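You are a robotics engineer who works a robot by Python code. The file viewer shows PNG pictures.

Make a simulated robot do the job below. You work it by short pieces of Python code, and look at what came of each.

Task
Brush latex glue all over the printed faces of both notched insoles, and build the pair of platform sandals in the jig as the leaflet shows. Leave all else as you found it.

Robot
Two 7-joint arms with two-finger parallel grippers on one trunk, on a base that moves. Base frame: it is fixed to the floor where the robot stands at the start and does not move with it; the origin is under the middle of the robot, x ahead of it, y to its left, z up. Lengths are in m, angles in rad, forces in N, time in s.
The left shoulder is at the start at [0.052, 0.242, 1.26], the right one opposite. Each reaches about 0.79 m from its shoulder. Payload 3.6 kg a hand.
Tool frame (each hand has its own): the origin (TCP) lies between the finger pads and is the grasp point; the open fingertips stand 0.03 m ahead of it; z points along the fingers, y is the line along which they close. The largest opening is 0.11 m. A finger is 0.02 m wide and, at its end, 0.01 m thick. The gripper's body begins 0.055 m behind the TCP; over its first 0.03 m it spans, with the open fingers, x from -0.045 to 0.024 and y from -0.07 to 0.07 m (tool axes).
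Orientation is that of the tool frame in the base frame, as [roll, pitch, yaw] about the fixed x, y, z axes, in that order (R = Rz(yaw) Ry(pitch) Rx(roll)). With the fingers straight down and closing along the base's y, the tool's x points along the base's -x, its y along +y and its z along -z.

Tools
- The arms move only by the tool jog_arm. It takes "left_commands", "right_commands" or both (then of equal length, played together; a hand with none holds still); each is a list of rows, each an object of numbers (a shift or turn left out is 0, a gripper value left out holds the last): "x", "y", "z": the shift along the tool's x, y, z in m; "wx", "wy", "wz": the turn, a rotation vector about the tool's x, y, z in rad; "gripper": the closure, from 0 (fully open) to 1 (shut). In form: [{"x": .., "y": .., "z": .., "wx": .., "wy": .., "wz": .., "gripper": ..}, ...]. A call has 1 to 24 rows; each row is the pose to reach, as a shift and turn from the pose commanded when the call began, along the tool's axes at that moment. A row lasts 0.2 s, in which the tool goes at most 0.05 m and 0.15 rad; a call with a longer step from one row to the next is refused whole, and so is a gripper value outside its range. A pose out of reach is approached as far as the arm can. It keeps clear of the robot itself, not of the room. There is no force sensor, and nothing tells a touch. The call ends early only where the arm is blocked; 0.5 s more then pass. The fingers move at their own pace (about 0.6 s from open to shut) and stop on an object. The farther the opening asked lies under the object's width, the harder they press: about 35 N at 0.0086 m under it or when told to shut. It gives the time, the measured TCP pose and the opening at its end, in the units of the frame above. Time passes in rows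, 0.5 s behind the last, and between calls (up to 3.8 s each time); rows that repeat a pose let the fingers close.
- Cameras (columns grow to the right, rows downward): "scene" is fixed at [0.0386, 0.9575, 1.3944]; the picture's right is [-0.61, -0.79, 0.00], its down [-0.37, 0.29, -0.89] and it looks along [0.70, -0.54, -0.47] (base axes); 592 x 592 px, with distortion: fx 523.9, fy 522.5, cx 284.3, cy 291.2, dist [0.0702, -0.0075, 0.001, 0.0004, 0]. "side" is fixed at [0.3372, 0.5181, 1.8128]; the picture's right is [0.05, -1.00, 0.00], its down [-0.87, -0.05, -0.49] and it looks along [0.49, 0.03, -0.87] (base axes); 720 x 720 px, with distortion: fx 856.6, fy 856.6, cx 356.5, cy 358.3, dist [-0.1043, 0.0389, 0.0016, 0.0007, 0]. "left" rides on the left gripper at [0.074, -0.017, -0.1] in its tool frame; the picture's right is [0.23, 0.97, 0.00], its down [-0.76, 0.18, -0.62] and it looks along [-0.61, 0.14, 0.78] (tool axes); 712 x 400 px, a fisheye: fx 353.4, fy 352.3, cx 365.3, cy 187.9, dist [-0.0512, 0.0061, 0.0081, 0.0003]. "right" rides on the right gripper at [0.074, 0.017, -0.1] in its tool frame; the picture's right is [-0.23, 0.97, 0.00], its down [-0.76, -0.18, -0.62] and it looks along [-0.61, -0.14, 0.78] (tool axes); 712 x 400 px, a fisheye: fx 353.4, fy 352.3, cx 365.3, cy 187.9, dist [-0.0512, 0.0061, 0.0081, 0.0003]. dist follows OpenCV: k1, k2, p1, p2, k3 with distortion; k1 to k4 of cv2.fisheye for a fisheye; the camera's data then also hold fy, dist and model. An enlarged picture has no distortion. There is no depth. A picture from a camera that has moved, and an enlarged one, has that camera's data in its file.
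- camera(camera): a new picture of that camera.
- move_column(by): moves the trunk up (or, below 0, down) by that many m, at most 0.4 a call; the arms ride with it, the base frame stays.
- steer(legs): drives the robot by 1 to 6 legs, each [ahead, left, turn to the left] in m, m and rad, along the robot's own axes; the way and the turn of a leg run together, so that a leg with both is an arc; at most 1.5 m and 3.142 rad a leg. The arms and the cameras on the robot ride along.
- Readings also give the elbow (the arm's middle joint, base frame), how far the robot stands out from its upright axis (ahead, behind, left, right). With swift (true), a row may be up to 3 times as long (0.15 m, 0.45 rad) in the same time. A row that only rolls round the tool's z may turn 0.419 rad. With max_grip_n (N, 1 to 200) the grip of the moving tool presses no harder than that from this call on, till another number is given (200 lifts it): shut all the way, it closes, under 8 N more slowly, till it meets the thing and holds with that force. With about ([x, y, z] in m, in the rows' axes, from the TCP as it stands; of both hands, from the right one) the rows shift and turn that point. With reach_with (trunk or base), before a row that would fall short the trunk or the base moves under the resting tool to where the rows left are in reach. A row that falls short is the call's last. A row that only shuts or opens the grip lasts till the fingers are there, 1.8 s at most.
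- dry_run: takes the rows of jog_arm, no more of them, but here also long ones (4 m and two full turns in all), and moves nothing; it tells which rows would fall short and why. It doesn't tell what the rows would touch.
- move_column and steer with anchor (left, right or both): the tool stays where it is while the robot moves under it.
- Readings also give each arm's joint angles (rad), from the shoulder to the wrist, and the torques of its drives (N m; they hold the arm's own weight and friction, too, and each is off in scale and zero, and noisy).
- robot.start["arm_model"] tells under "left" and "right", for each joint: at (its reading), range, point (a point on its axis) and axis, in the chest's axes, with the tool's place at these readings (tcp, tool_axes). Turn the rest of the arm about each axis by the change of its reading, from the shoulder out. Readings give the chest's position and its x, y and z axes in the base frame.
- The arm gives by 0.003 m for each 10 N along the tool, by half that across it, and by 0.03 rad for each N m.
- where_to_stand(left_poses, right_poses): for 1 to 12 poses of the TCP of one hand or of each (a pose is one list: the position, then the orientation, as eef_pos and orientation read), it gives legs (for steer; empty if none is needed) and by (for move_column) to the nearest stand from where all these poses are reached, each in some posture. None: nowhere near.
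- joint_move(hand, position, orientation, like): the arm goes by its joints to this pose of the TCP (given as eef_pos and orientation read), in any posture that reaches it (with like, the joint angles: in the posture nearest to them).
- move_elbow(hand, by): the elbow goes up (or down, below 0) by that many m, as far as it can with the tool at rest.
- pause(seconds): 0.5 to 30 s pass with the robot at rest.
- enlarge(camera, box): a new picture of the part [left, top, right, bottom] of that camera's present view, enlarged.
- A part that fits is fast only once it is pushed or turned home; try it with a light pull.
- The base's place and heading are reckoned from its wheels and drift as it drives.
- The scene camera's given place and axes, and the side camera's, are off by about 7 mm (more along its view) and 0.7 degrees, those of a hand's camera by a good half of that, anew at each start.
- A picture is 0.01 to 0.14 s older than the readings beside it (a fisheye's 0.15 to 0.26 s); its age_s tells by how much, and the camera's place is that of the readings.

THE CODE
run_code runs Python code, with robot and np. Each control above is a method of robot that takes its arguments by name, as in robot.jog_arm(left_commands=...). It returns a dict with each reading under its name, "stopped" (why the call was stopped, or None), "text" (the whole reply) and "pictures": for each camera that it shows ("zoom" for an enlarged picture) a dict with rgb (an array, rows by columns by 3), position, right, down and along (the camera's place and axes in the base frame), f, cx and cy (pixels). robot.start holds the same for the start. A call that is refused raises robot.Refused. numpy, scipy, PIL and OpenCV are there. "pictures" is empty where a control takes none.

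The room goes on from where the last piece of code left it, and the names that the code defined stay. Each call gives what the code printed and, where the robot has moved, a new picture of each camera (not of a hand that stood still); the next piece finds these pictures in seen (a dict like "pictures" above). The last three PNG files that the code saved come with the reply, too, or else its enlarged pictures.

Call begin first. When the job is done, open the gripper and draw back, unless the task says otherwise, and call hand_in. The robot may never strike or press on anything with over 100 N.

Request:
begin()

```text
The code runs in /workdir/runs/start0.
clock: 0.0
left_eef_pos: [0.3175, 0.3431, 1.0308]
left_orientation: [3.14, 0.001, -3.142]
left_gripper_width: 0.1099
left_joint angles: [0.693, 1.403, -0.695, 2.349, 2.059, -1.967, 1.524]
left_joint torques: [7.16, 6.84, 5.3, 1.13, 0.14, 0.09, 0.06]
left_elbow: [0.1104, 0.5482, 1.2147]
right_eef_pos: [0.4119, 0.0074, 0.9662]
right_orientation: [3.141, 0.001, -3.141]
right_gripper_width: 0.1101
right_joint angles: [1.539, 0.187, -1.758, 1.656, -2.203, 1.644, -2.142]
right_joint torques: [14.48, -0.17, 6.49, 0.97, -0.05, 0.17, 0.0]
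right_elbow: [0.3604, -0.2709, 1.2163]
trunk travel left (down, up): [-0.375, 0.388]
robot x, y, heading: [0.0015, -0.0036, 0.001]
stands out: [0.47, 0.27, 0.617, 0.33]
chest position: [0.0325, 0.0, 1.261]
chest axes: [[0.996, 0.0, -0.0891], [0.0, 1.0, -0.0002], [0.0891, 0.0002, 0.996]]
at 0 s; pictures: scene, right, left, side
```

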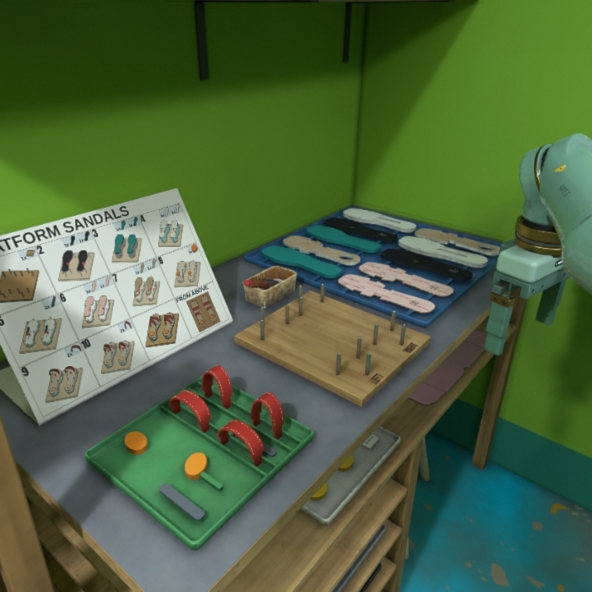

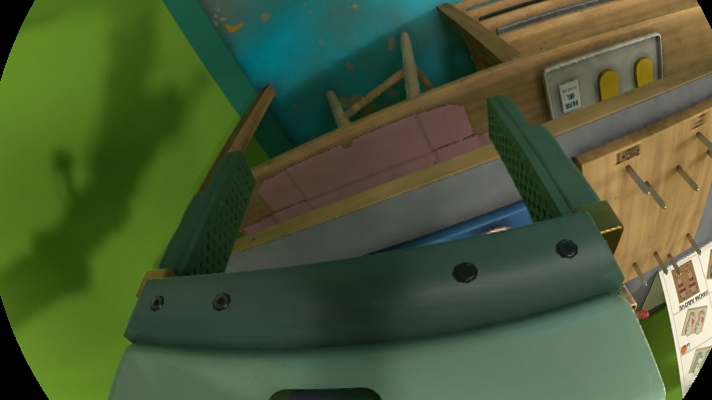

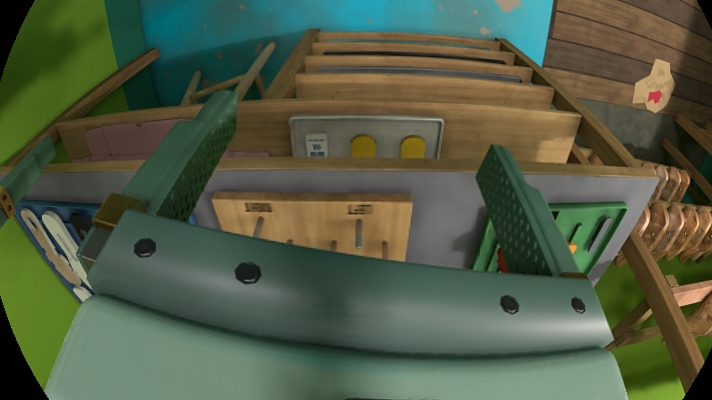

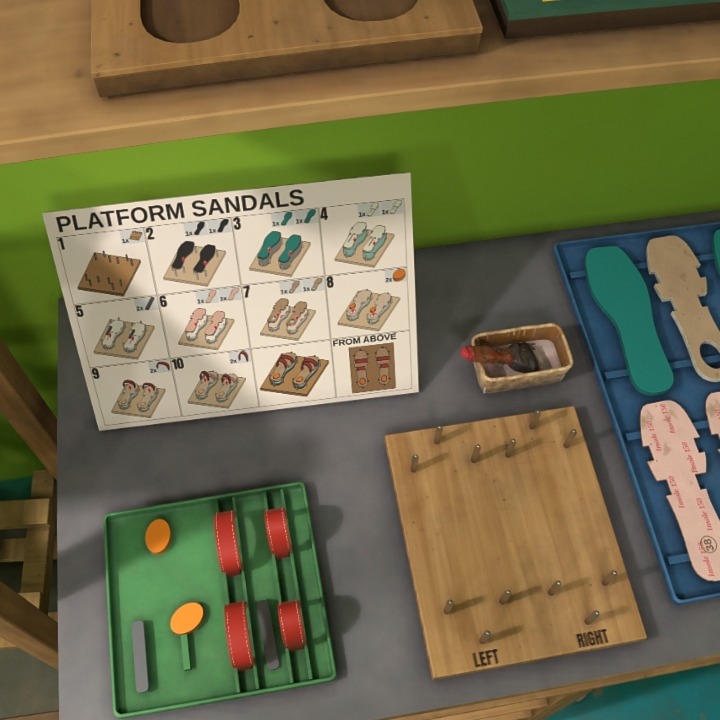

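```python
from PIL import Image
import cv2, json
print(robot.start.keys())
print(json.dumps(robot.start["arm_model"]) if True else '')
def save(p,name):
    Image.fromarray(p['rgb']).save(name)
r=robot.enlarge(camera='side',box=[40,170,240,370]); save(r['pictures']['zoom'],'a.png'); print(r['pictures']['zoom']['rgb'].shape, r['text'])
r=robot.enlarge(camera='side',box=[220,160,420,360]); save(r['pictures']['zoom'],'b.png')
r=robot.enlarge(camera='side',box=[70,290,260,440]); save(r['pictures']['zoom'],'c.png')
```

```text
dict_keys(['stopped', 'text', 'clock', 'left_eef_pos', 'left_orientation', 'left_gripper_width', 'left_joint angles', 'left_joint torques', 'left_elbow', 'right_eef_pos', 'right_orientation', 'right_gripper_width', 'right_joint angles', 'right_joint torques', 'right_elbow', 'trunk travel left (down, up)', 'robot x, y, heading', 'stands out', 'chest position', 'chest axes', 'pictures', 'arm_model'])
{"left": {"at": [0.69377, 1.40237, -0.69377, 2.34974, 2.05914, -1.96664, 1.52297], "range": [[-1.15192, 2.96706], [-0.40143, 2.56563], [-2.56563, 2.56563], [0.03491, 2.51327], [-2.86234, 2.86234], [-2.86234, 2.86234], [-3.00197, 3.00197]], "point": [[0.0194, 0.1734, 0.0003], [0.0194, 0.2415, 0.0003], [0.0295, 0.3338, -0.0118], [0.0819, 0.5459, -0.0397], [0.1627, 0.4934, -0.0334], [0.2866, 0.3428, -0.0147], [0.2915, 0.3428, -0.0694]], "axis": [[0.0, -1.0, -0.0002], [0.7686, -0.0001, 0.6398], [-0.1072, -0.9859, 0.1287], [-0.0066, -0.1287, -0.9917], [-0.6323, 0.7688, -0.0956], [-0.906, -0.0422, 0.4212], [-0.089, 0.0, 0.996]], "slides": [false, false, false, false, false, false, false], "tcp": [0.3035, 0.3428, -0.2039], "tool_axes": [[-0.996, -0.0008, -0.089], [-0.0008, 1.0, 0.0], [0.089, 0.0, -0.996]]}, "right": {"at": [1.53938, 0.18727, -1.7572, 1.65632, -2.20278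, 1.64375, -2.141], "range": [[-1.15192, 2.96706], [-0.40143, 2.56563], [-2.56563, 2.56563], [0.03491, 2.51327], [-2.86234, 2.86234], [-2.86234, 2.86234], [-3.00197, 3.00197]], "point": [[0.0194, -0.1739, 0.0002], [0.0194, -0.2419, 0.0002], [0.1114, -0.2594, -0.0027], [0.331, -0.2719, -0.0149], [0.3685, -0.1848, -0.0335], [0.3866, 0.0068, -0.0702], [0.3915, 0.0068, -0.125]], "axis": [[0.0, -1.0, -0.0002], [-0.031, 0.0002, -0.9995], [0.982, -0.1862, -0.0305], [0.065, 0.1819, 0.9812], [0.0925, 0.9779, -0.1874], [-0.6812, 0.468, -0.563], [0.0894, 0.0006, -0.996]], "slides": [false, false, false, false, false, false, false], "tcp": [0.4036, 0.0069, -0.2595], "tool_axes": [[-0.996, 0.0004, -0.0894], [0.0004, 1.0, 0.0006], [0.0894, 0.0006, -0.996]]}}
(720, 720, 3) 3.49 times; it has an f, cx and cy of its own
at 0 s; pictures: a.png, b.png, c.png
```

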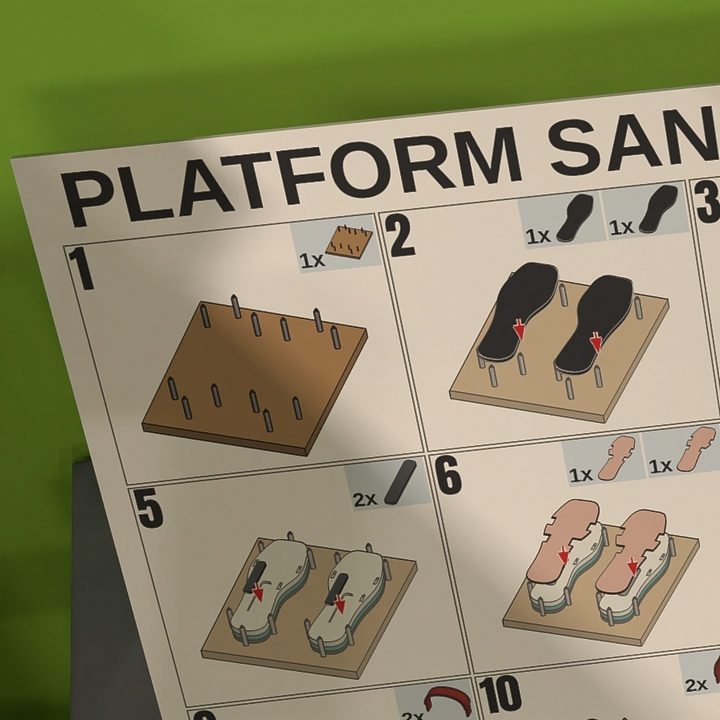

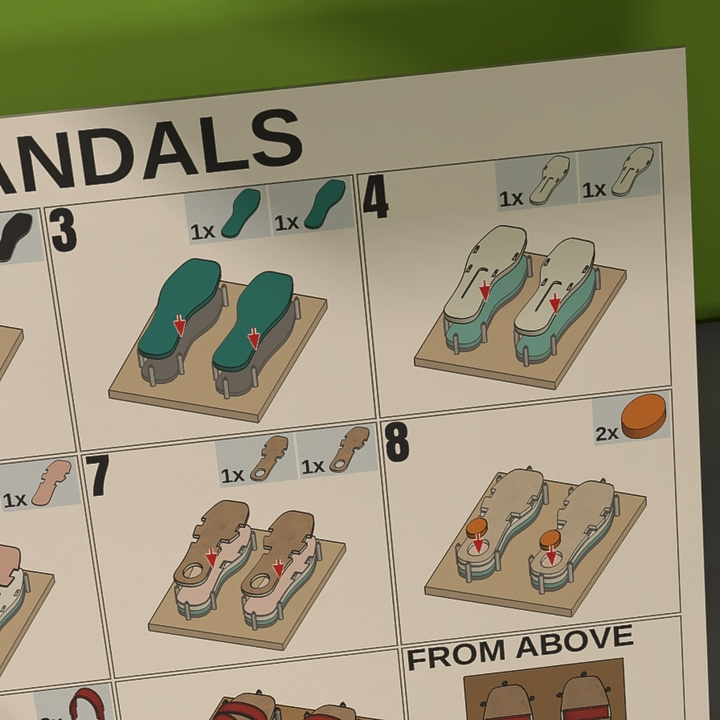

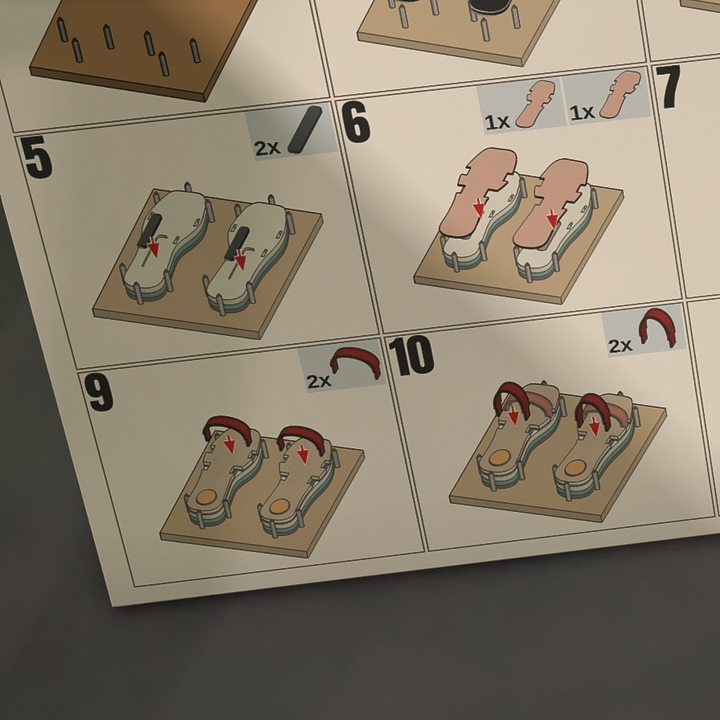

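```python
r=robot.enlarge(camera='side',box=[240,310,420,420]); save(r['pictures']['zoom'],'a.png')
r=robot.enlarge(camera='side',box=[90,470,350,720]); save(r['pictures']['zoom'],'b.png')
r=robot.enlarge(camera='scene',box=[230,180,510,380]); save(r['pictures']['zoom'],'c.png')
```

```text
at 0 s; pictures: a.png, b.png, c.png
```

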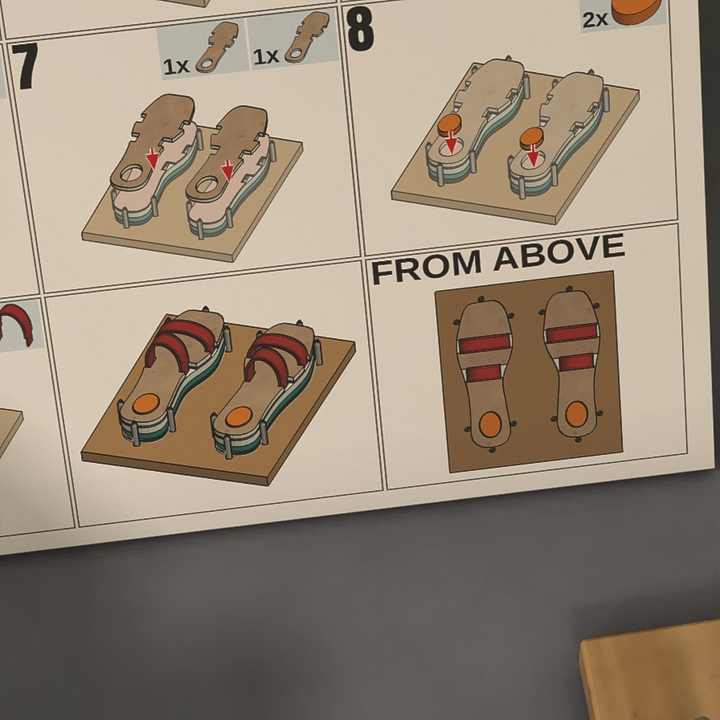

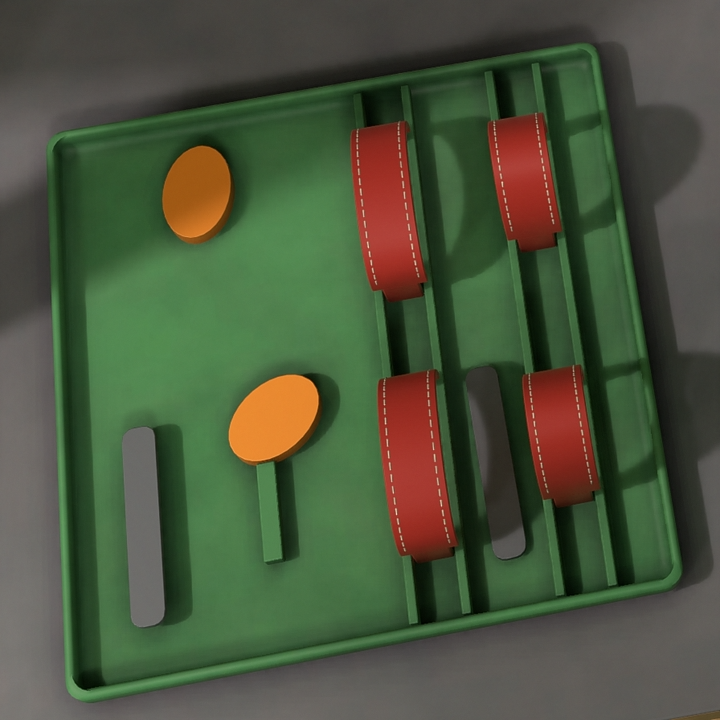

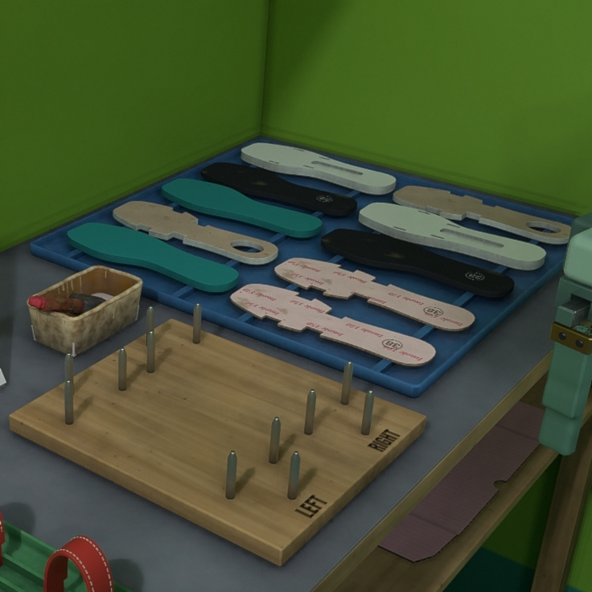

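```python
r=robot.enlarge(camera='side',box=[450,290,590,430]); save(r['pictures']['zoom'],'a.png')
r=robot.enlarge(camera='scene',box=[70,340,330,560]); save(r['pictures']['zoom'],'b.png')
r=robot.enlarge(camera='side',box=[370,390,670,690]); save(r['pictures']['zoom'],'c.png')
```

```text
at 0 s; pictures: a.png, b.png, c.png
```

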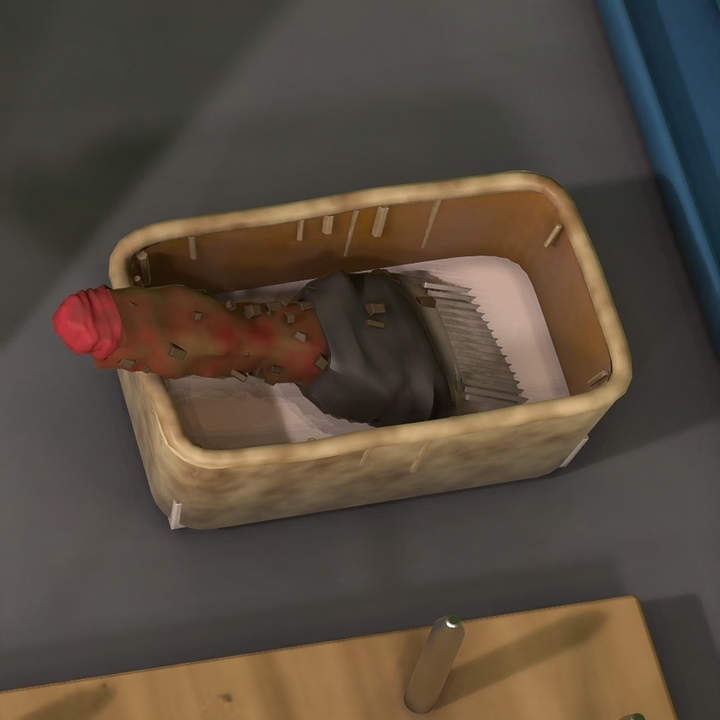

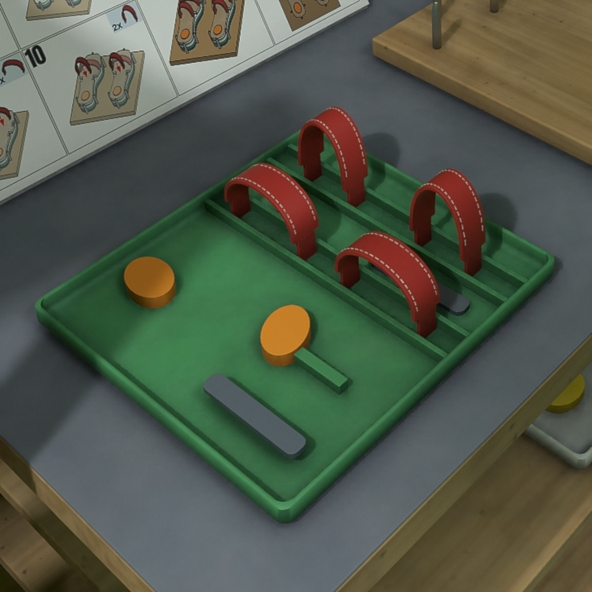

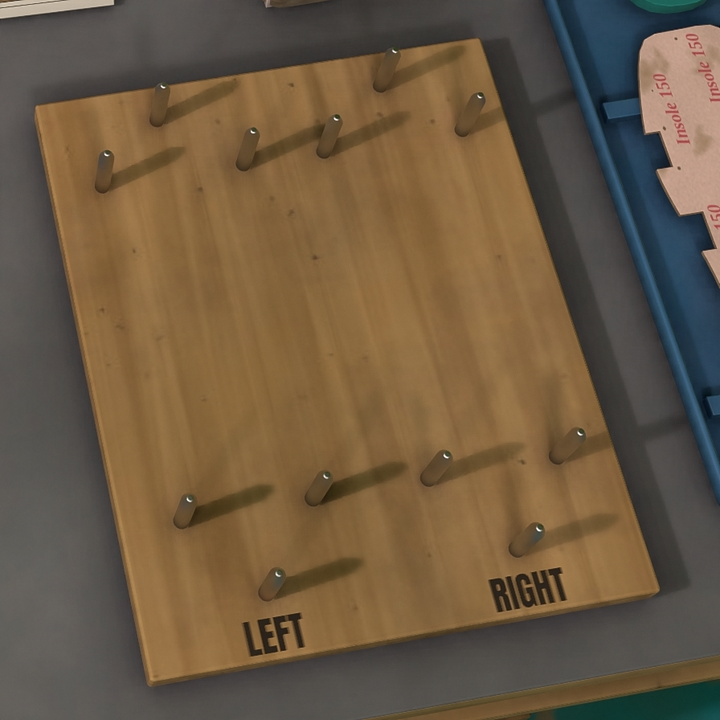

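```python
r=robot.enlarge(camera='side',box=[315,180,425,290]); save(r['pictures']['zoom'],'a.png')
r=robot.enlarge(camera='side',box=[145,275,265,375]); save(r['pictures']['zoom'],'b.png')
r=robot.enlarge(camera='side',box=[320,315,420,405]); save(r['pictures']['zoom'],'c.png')
```

```text
at 0 s; pictures: a.png, b.png, c.png
```

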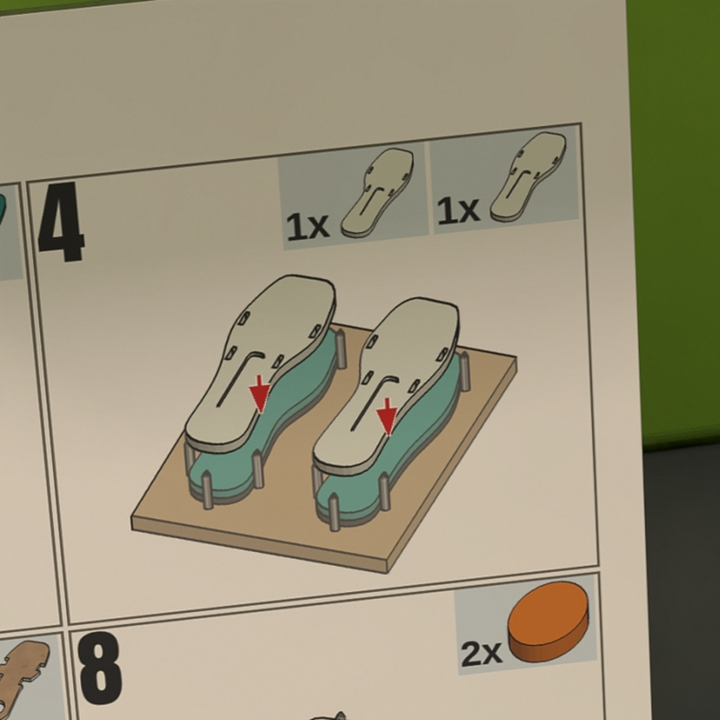

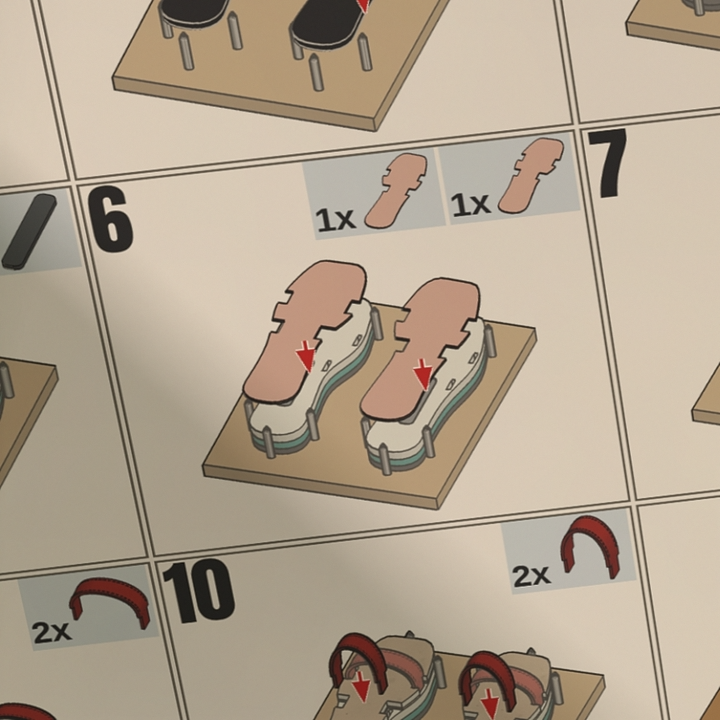

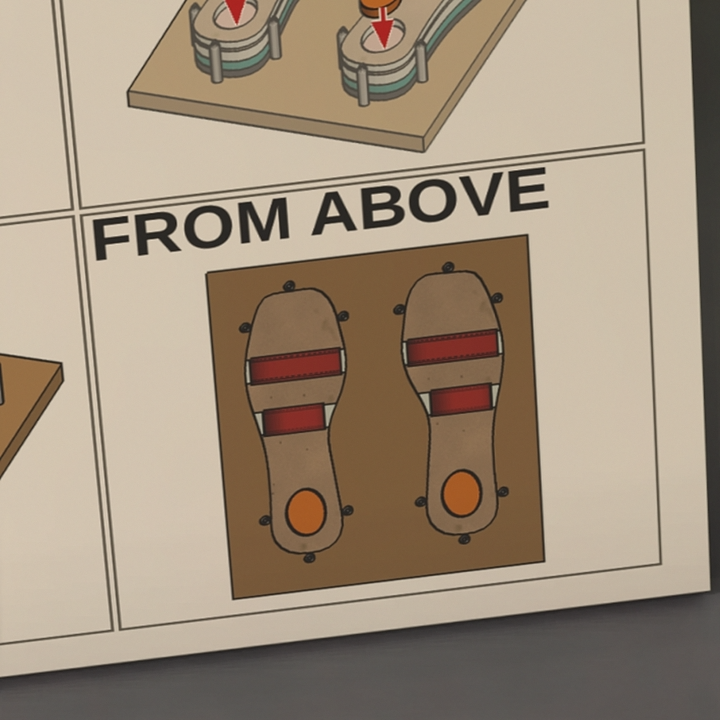

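```python
r=robot.enlarge(camera='side',box=[70,285,170,375]); save(r['pictures']['zoom'],'a.png')
r=robot.enlarge(camera='side',box=[85,345,265,425]); save(r['pictures']['zoom'],'b.png')
r=robot.enlarge(camera='side',box=[245,325,345,415]); save(r['pictures']['zoom'],'c.png')
```

```text
at 0 s; pictures: a.png, b.png, c.png
```

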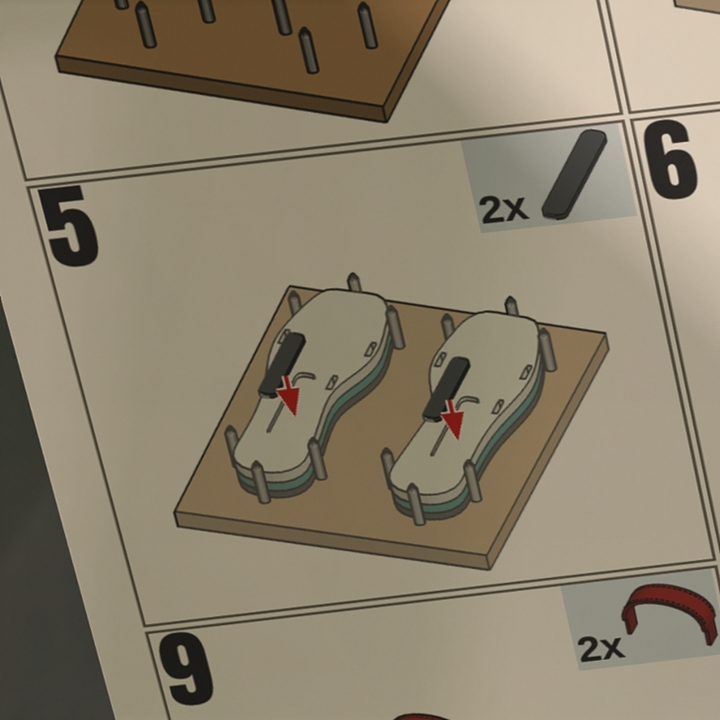

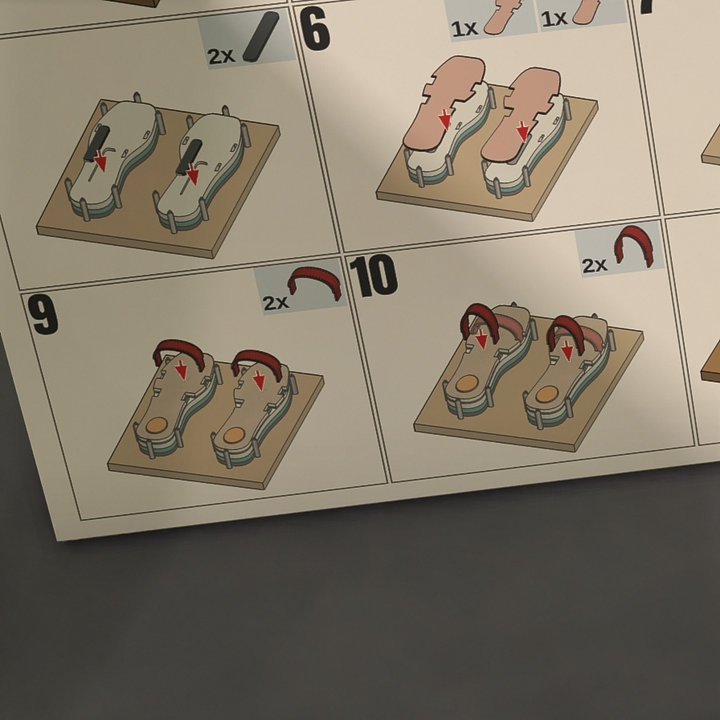

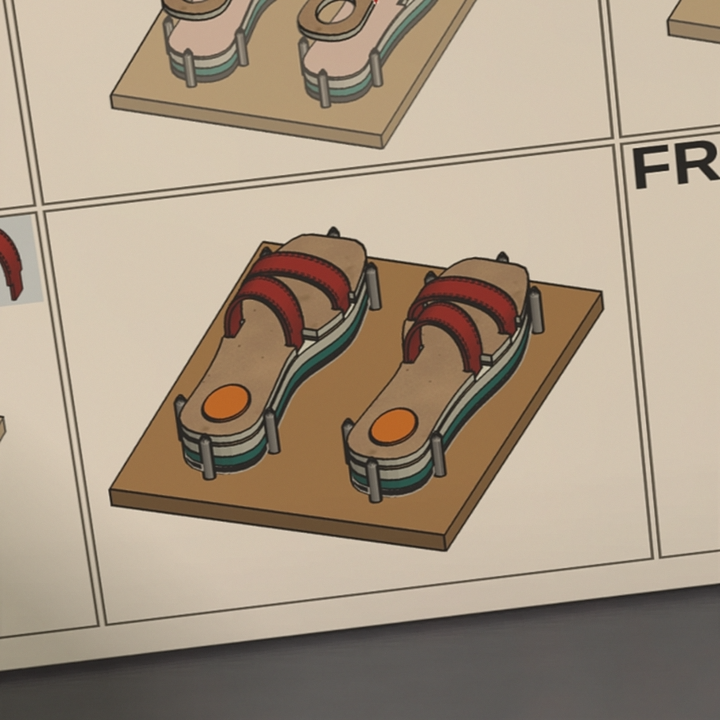

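```python
import time
for k,p in robot.start['pictures'].items():
    print(k,{a:(b if a!='rgb' else b.shape) for a,b in p.items()})
from scipy.spatial.transform import Rotation as Rot
from scipy.optimize import least_squares
def camR(p): return np.array([p['right'],p['down'],p['along']],float).T
def Kof(p): return np.array([[p['f'],0,p['cx']],[0,p.get('fy',p['f']),p['cy']],[0,0,1.]])
def isfish(p): return 'fish' in str(p.get('model',''))
def undist(p,uv):
    uv=np.array(uv,float).reshape(-1,1,2)
    if p.get('dist') is None: 
        K=Kof(p); return (uv[:,0]-K[:2,2])/[K[0,0],K[1,1]]
    if isfish(p): return cv2.fisheye.undistortPoints(uv,Kof(p),np.array(p['dist'],float))[:,0]
    return cv2.undistortPoints(uv,Kof(p),np.array(p['dist'],float))[:,0]
def rays(p,uv):
    n=undist(p,uv); d=np.c_[n,np.ones(len(n))]@camR(p).T
    return d/np.linalg.norm(d,axis=1,keepdims=True)
def proj(p,X):
    X=np.array(X,float).reshape(-1,3); c=(X-np.array(p['position']))@camR(p)
    K=Kof(p)
    if p.get('dist') is None: return c[:,:2]/c[:,2:]*[K[0,0],K[1,1]]+K[:2,2]
    D=np.array(p['dist'],float)
    if isfish(p):
        r=np.hypot(c[:,0],c[:,1])+1e-12; th=np.arctan2(r,c[:,2])
        td=th*(1+D[0]*th**2+D[1]*th**4+D[2]*th**6+D[3]*th**8)
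        return c[:,:2]*(td/r)[:,None]*[K[0,0],K[1,1]]+K[:2,2]
    x=c[:,0]/c[:,2];y=c[:,1]/c[:,2];r2=x*x+y*y;k=1+D[0]*r2+D[1]*r2**2+D[4]*r2**3
    xd=x*k+2*D[2]*x*y+D[3]*(r2+2*x*x); yd=y*k+D[2]*(r2+2*y*y)+2*D[3]*x*y
    return np.c_[xd,yd]*[K[0,0],K[1,1]]+K[:2,2]
def onz(p,uv,z):
    d=rays(p,uv); o=np.array(p['position']); return o+d*((z-o[2])/d[:,2])[:,None]
def tri(obs):
    A=np.zeros((3,3));b=np.zeros(3)
    for p,uv in obs:
        d=rays(p,uv)[0];M=np.eye(3)-np.outer(d,d);A+=M;b+=M@np.array(p['position'])
    X=np.linalg.solve(A,b)
    return X,[float(np.linalg.norm(np.cross(X-np.array(p['position']),rays(p,uv)[0]))) for p,uv in obs]
np.set_printoptions(precision=4,suppress=True,linewidth=160)
S0=robot.start['pictures']
for n,a,b in [('jig near left',(362,402),(432,677)),('jig far left',(235,337),(386,435)),('jig near right',(431,336),(647,638)),('pin heelL top',(369,352),(488,632)),('pin heel R top',(404,324),(596,611)),('pad',(136,440),(157,535)),('pad2',(196,463),(186,617)),('blue near left',(424,324),(678,600)),('blue far left',(245,257),(555,243)),('green near left',(194,546),(115,716)),('brush end',(247,283),(465,352))]:
    print(n,*tri([(S0['scene'],a),(S0['side'],b)]))
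```

```text
scene {'position': array([0.0386, 0.9575, 1.3944]), 'right': array([-0.6147, -0.7887,  0.    ]), 'down': array([-0.367 ,  0.286 , -0.8852]), 'along': array([ 0.6982, -0.5441, -0.4653]), 'f': 523.9, 'cx': 284.3, 'cy': 291.2, 'fy': 522.5, 'dist': array([ 0.0702, -0.0075,  0.001 ,  0.0004,  0.    ]), 'model': 'radial', 'age_s': 0.033, 'rgb': (592, 592, 3)}
right {'position': array([0.3377, 0.024 , 1.0696]), 'right': array([ 2.270e-01,  9.738e-01, -8.000e-04]), 'down': array([ 0.7617, -0.1771,  0.6233]), 'along': array([ 0.6068, -0.1421, -0.782 ]), 'f': 353.4, 'cx': 365.3, 'cy': 187.9, 'fy': 352.3, 'dist': array([-0.0512,  0.0061,  0.0081,  0.0003]), 'model': 'fisheye', 'age_s': 0.161, 'rgb': (400, 712, 3)}
left {'position': array([0.2426, 0.3269, 1.1309]), 'right': array([-0.2273,  0.9739, -0.001 ]), 'down': array([0.7617, 0.1785, 0.6228]), 'along': array([ 0.6066,  0.1407, -0.7824]), 'f': 353.4, 'cx': 365.3, 'cy': 187.9, 'fy': 352.3, 'dist': array([-0.0512,  0.0061,  0.0081,  0.0003]), 'model': 'fisheye', 'age_s': 0.179, 'rgb': (400, 712, 3)}
side {'position': array([0.3372, 0.5181, 1.8128]), 'right': array([ 0.0521, -0.9986,  0.    ]), 'down': array([-0.8702, -0.0454, -0.4906]), 'along': array([ 0.49  ,  0.0256, -0.8714]), 'f': 856.6, 'cx': 356.5, 'cy': 358.3, 'fy': 856.6, 'dist': array([-0.1043,  0.0389,  0.0016,  0.0007,  0.    ]), 'model': 'radial', 'age_s': 0.049, 'rgb': (720, 720, 3)}
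jig near left [0.4916 0.4439 0.8367] [0.0004908954399644546, 0.0004908954399645989]
jig far left [0.7762 0.5043 0.8414] [0.00018730361387413357, 0.00018730361387397657]
jig near right [0.5423 0.2051 0.8445] [0.0009505872811877634, 0.0009505872811875946]
pin heelL top [0.5326 0.3896 0.8894] [0.0010647230934213733, 0.0010647230934214375]
pin heel R top [0.559  0.2717 0.8885] [2.79205211265576e-05, 2.792052112636176e-05]
pad [0.6337 0.769  0.84  ] [0.00010087790377701731, 0.00010087790377679752]
pad2 [0.5411 0.7217 0.8384] [0.00032155888558671214, 0.0003215588855867373]
blue near left [0.5907 0.1609 0.8315] [0.0023146018853723166, 0.0023146018853726106]
blue far left [1.0847 0.2738 0.8409] [0.0018303888725069162, 0.0018303888725067483]
green near left [0.4309 0.7851 0.8366] [0.0010442100508186818, 0.0010442100508186007]
brush end [0.8698 0.4109 0.8931] [0.0007004057208837776, 0.0007004057208834999]
at 0 s; pictures: none, as the robot has not moved
```

```python
def ortho(p,z,x0,x1,y0,y1,res=0.001,grid=0.05,ang=0.,org=(0,0)):
    # picture up = +x, picture left = +y  (frame turned by ang about org)
    xs=np.arange(x1,x0,-res); ys=np.arange(y1,y0,-res)
    Y,X=np.meshgrid(ys,xs)
    c,s=np.cos(ang),np.sin(ang)
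    P=np.c_[org[0]+c*X.ravel()-s*Y.ravel(),org[1]+s*X.ravel()+c*Y.ravel(),np.full(X.size,z)]
    uv=proj(p,P).astype(np.float32)
    beh=((P-np.array(p['position']))@np.array(p['along']))<0.0
    uv[beh]=-10
    im=cv2.remap(p['rgb'],uv[:,0].reshape(X.shape),uv[:,1].reshape(X.shape),cv2.INTER_CUBIC)
    if grid:
        ov=im.copy()
        for x in np.arange(np.ceil(x0/grid)*grid,x1,grid):
            r_=int(round((x1-x)/res)); cv2.line(ov,(0,r_),(im.shape[1],r_),(255,255,0),1); cv2.putText(im,'%.2f'%x,(2,r_-2),0,0.4,(255,255,255),1);cv2.putText(ov,'%.2f'%x,(2,r_-2),0,0.4,(255,255,255),1)
        for y in np.arange(np.ceil(y0/grid)*grid,y1,grid):
            c_=int(round((y1-y)/res)); cv2.line(ov,(c_,0),(c_,im.shape[0]),(255,255,0),1); cv2.putText(im,'%.2f'%y,(c_+2,12),0,0.4,(255,255,255),1);cv2.putText(ov,'%.2f'%y,(c_+2,12),0,0.4,(255,255,255),1)
        im=cv2.addWeighted(im,0.75,ov,0.25,0)
    return im
def sv(im,name): Image.fromarray(im).save(name)
sv(ortho(S0['scene'],0.84,0.3,1.3,-0.5,0.95,0.0012,0.1),'a.png')
sv(ortho(S0['side'],0.84,0.3,1.3,-0.1,0.95,0.0012,0.1),'b.png')
z=robot.enlarge(camera='scene',box=[240,190,510,340])['pictures']['zoom']
sv(ortho(z,0.845,0.55,1.25,-0.4,0.35,0.0008,0.05),'c.png')
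```

```text
at 0 s; pictures: a.png, b.png, c.png
```

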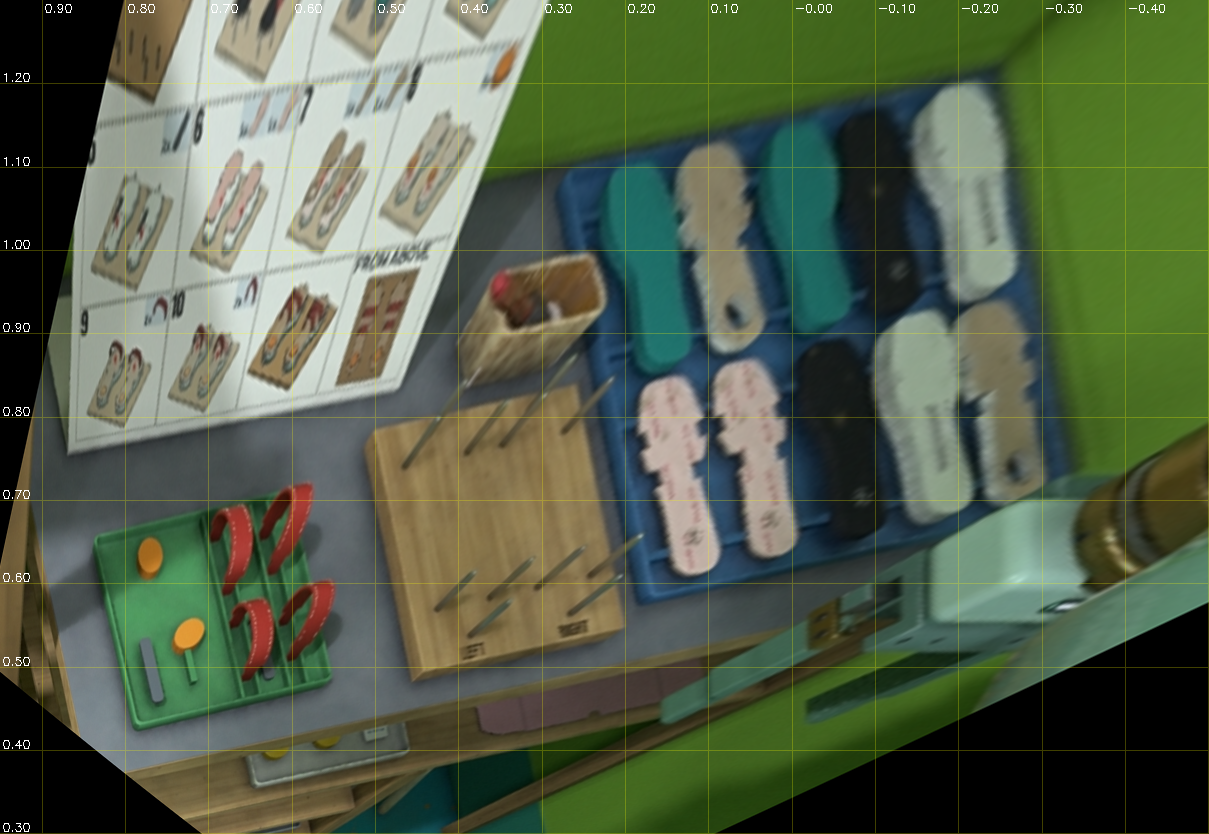

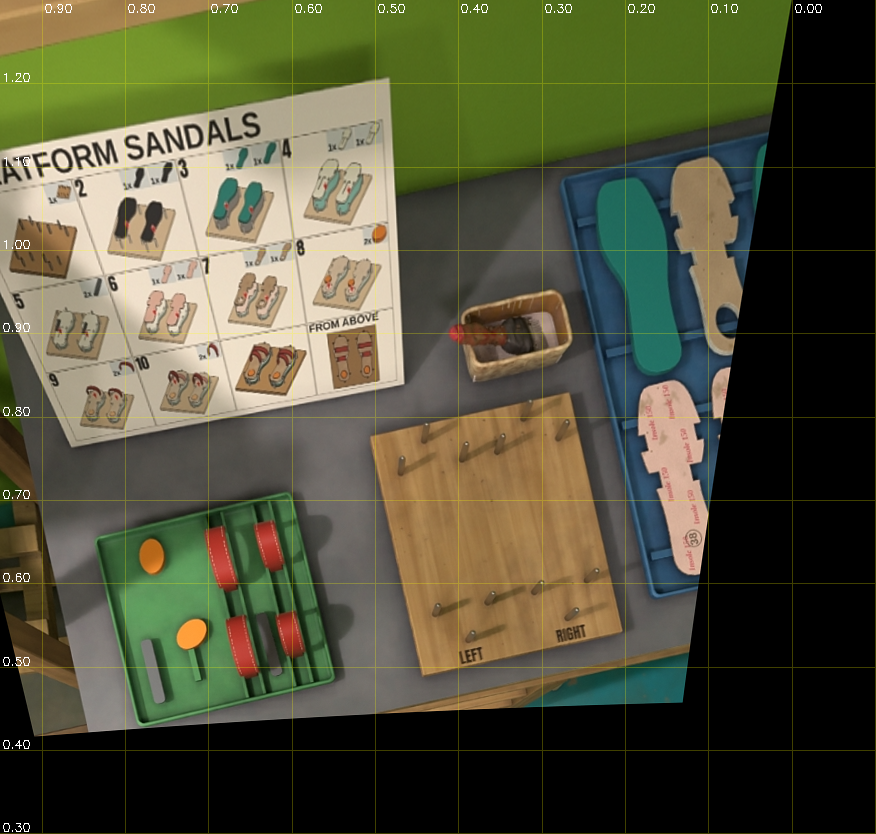

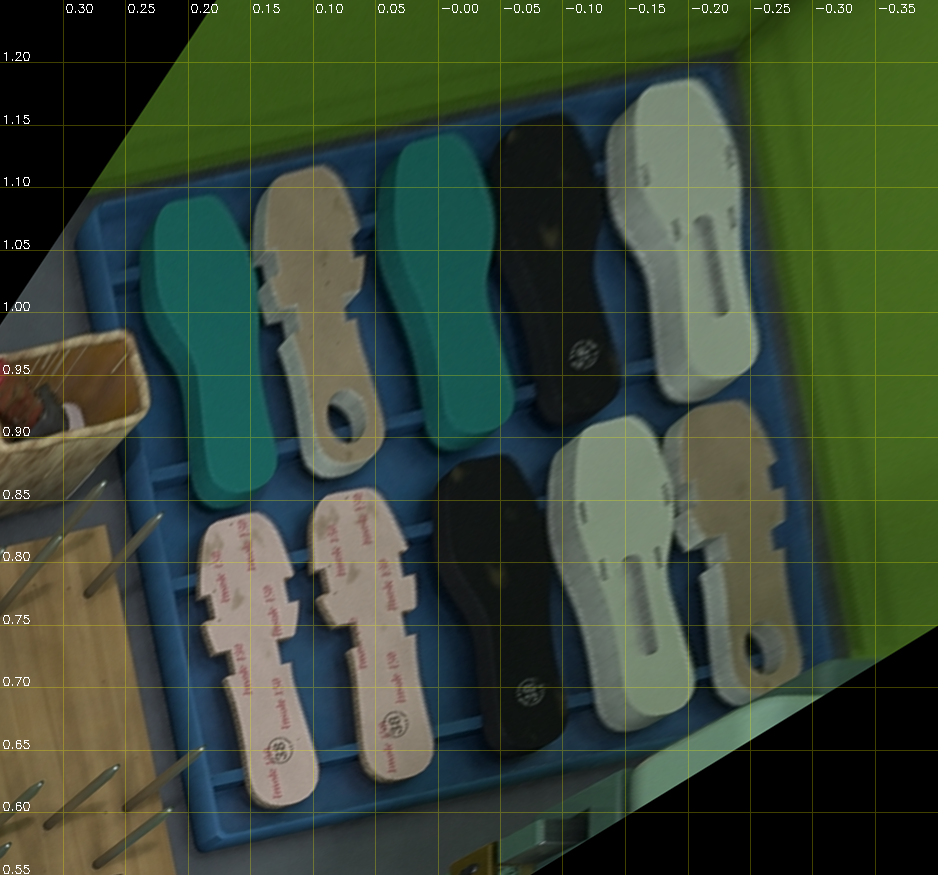

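```python
TH=0.21
def Rz(a): return Rot.from_euler('z',a).as_matrix()
def Ry(a): return Rot.from_euler('y',a).as_matrix()
def Rx(a): return Rot.from_euler('x',a).as_matrix()
RT=Rz(TH)
def T2B(p): return RT@np.array(p,float)
def B2T(p): return np.array(p,float)@RT
RD=np.diag([-1.,1,-1])
def Rtool(yaw=0,tilt=0,side=0):
    # table frame: yaw about z; tilt>0 fingers point forward(+u); side>0 fingers point to left(+v)
    return Rz(yaw)@Rx(side)@Ry(-tilt)@RD
def rpy(R): return Rot.from_matrix(R).as_euler('xyz').tolist()
def poseB(p,R): return T2B(p).tolist()+rpy(RT@R)
for name,kw in [('far white R',dict(right_poses=[poseB([0.99,-0.40,0.87],Rtool())])),
  ('far teal R',dict(right_poses=[poseB([0.99,-0.03,0.87],Rtool())])),
  ('far teal L',dict(left_poses=[poseB([0.99,-0.03,0.87],Rtool())])),
  ('far white+jig R',dict(right_poses=[poseB([0.99,-0.40,0.87],Rtool()),poseB([0.72,0.27,0.87],Rtool())])),
  ('far white+jig R tilt',dict(right_poses=[poseB([0.99,-0.40,0.87],Rtool(0,0.5)),poseB([0.72,0.27,0.87],Rtool(0,0.5))])),
  ('green+jig L',dict(left_poses=[poseB([0.78,0.62,0.86],Rtool()),poseB([0.72,0.15,0.87],Rtool())])),
  ]:
    try:
        r=robot.where_to_stand(**kw); print(name,r['text'])
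    except Exception as e: print(name,e)
sv(ortho(z,0.85,0.5,1.2,-0.55,0.15,0.0008,0.05,ang=TH),'a.png')
sv(ortho(S0['side'],0.84,0.5,1.2,-0.1,0.8,0.001,0.05,ang=TH),'b.png')
```

```text
far white R legs: [[0.375, -0.075, 0.0], [0.0, 0.0, 0.524]]
by: -0.2
far teal R legs: [[0.225, 0.15, 0.0], [0.0, 0.0, 1.047]]
by: -0.2
far teal L legs: [[0.375, -0.075, 0.0]]
by: -0.2
far white+jig R legs: [[0.3, -0.075, 0.0], [0.0, 0.0, 1.047]]
by: -0.3
far white+jig R tilt legs: [[0.225, 0.075, 0.0], [0.0, 0.0, 0.524]]
by: -0.3
green+jig L legs: [[0.225, 0.15, 0.0]]
by: -0.2
at 0 s; pictures: scene, side, a.png, b.png
```

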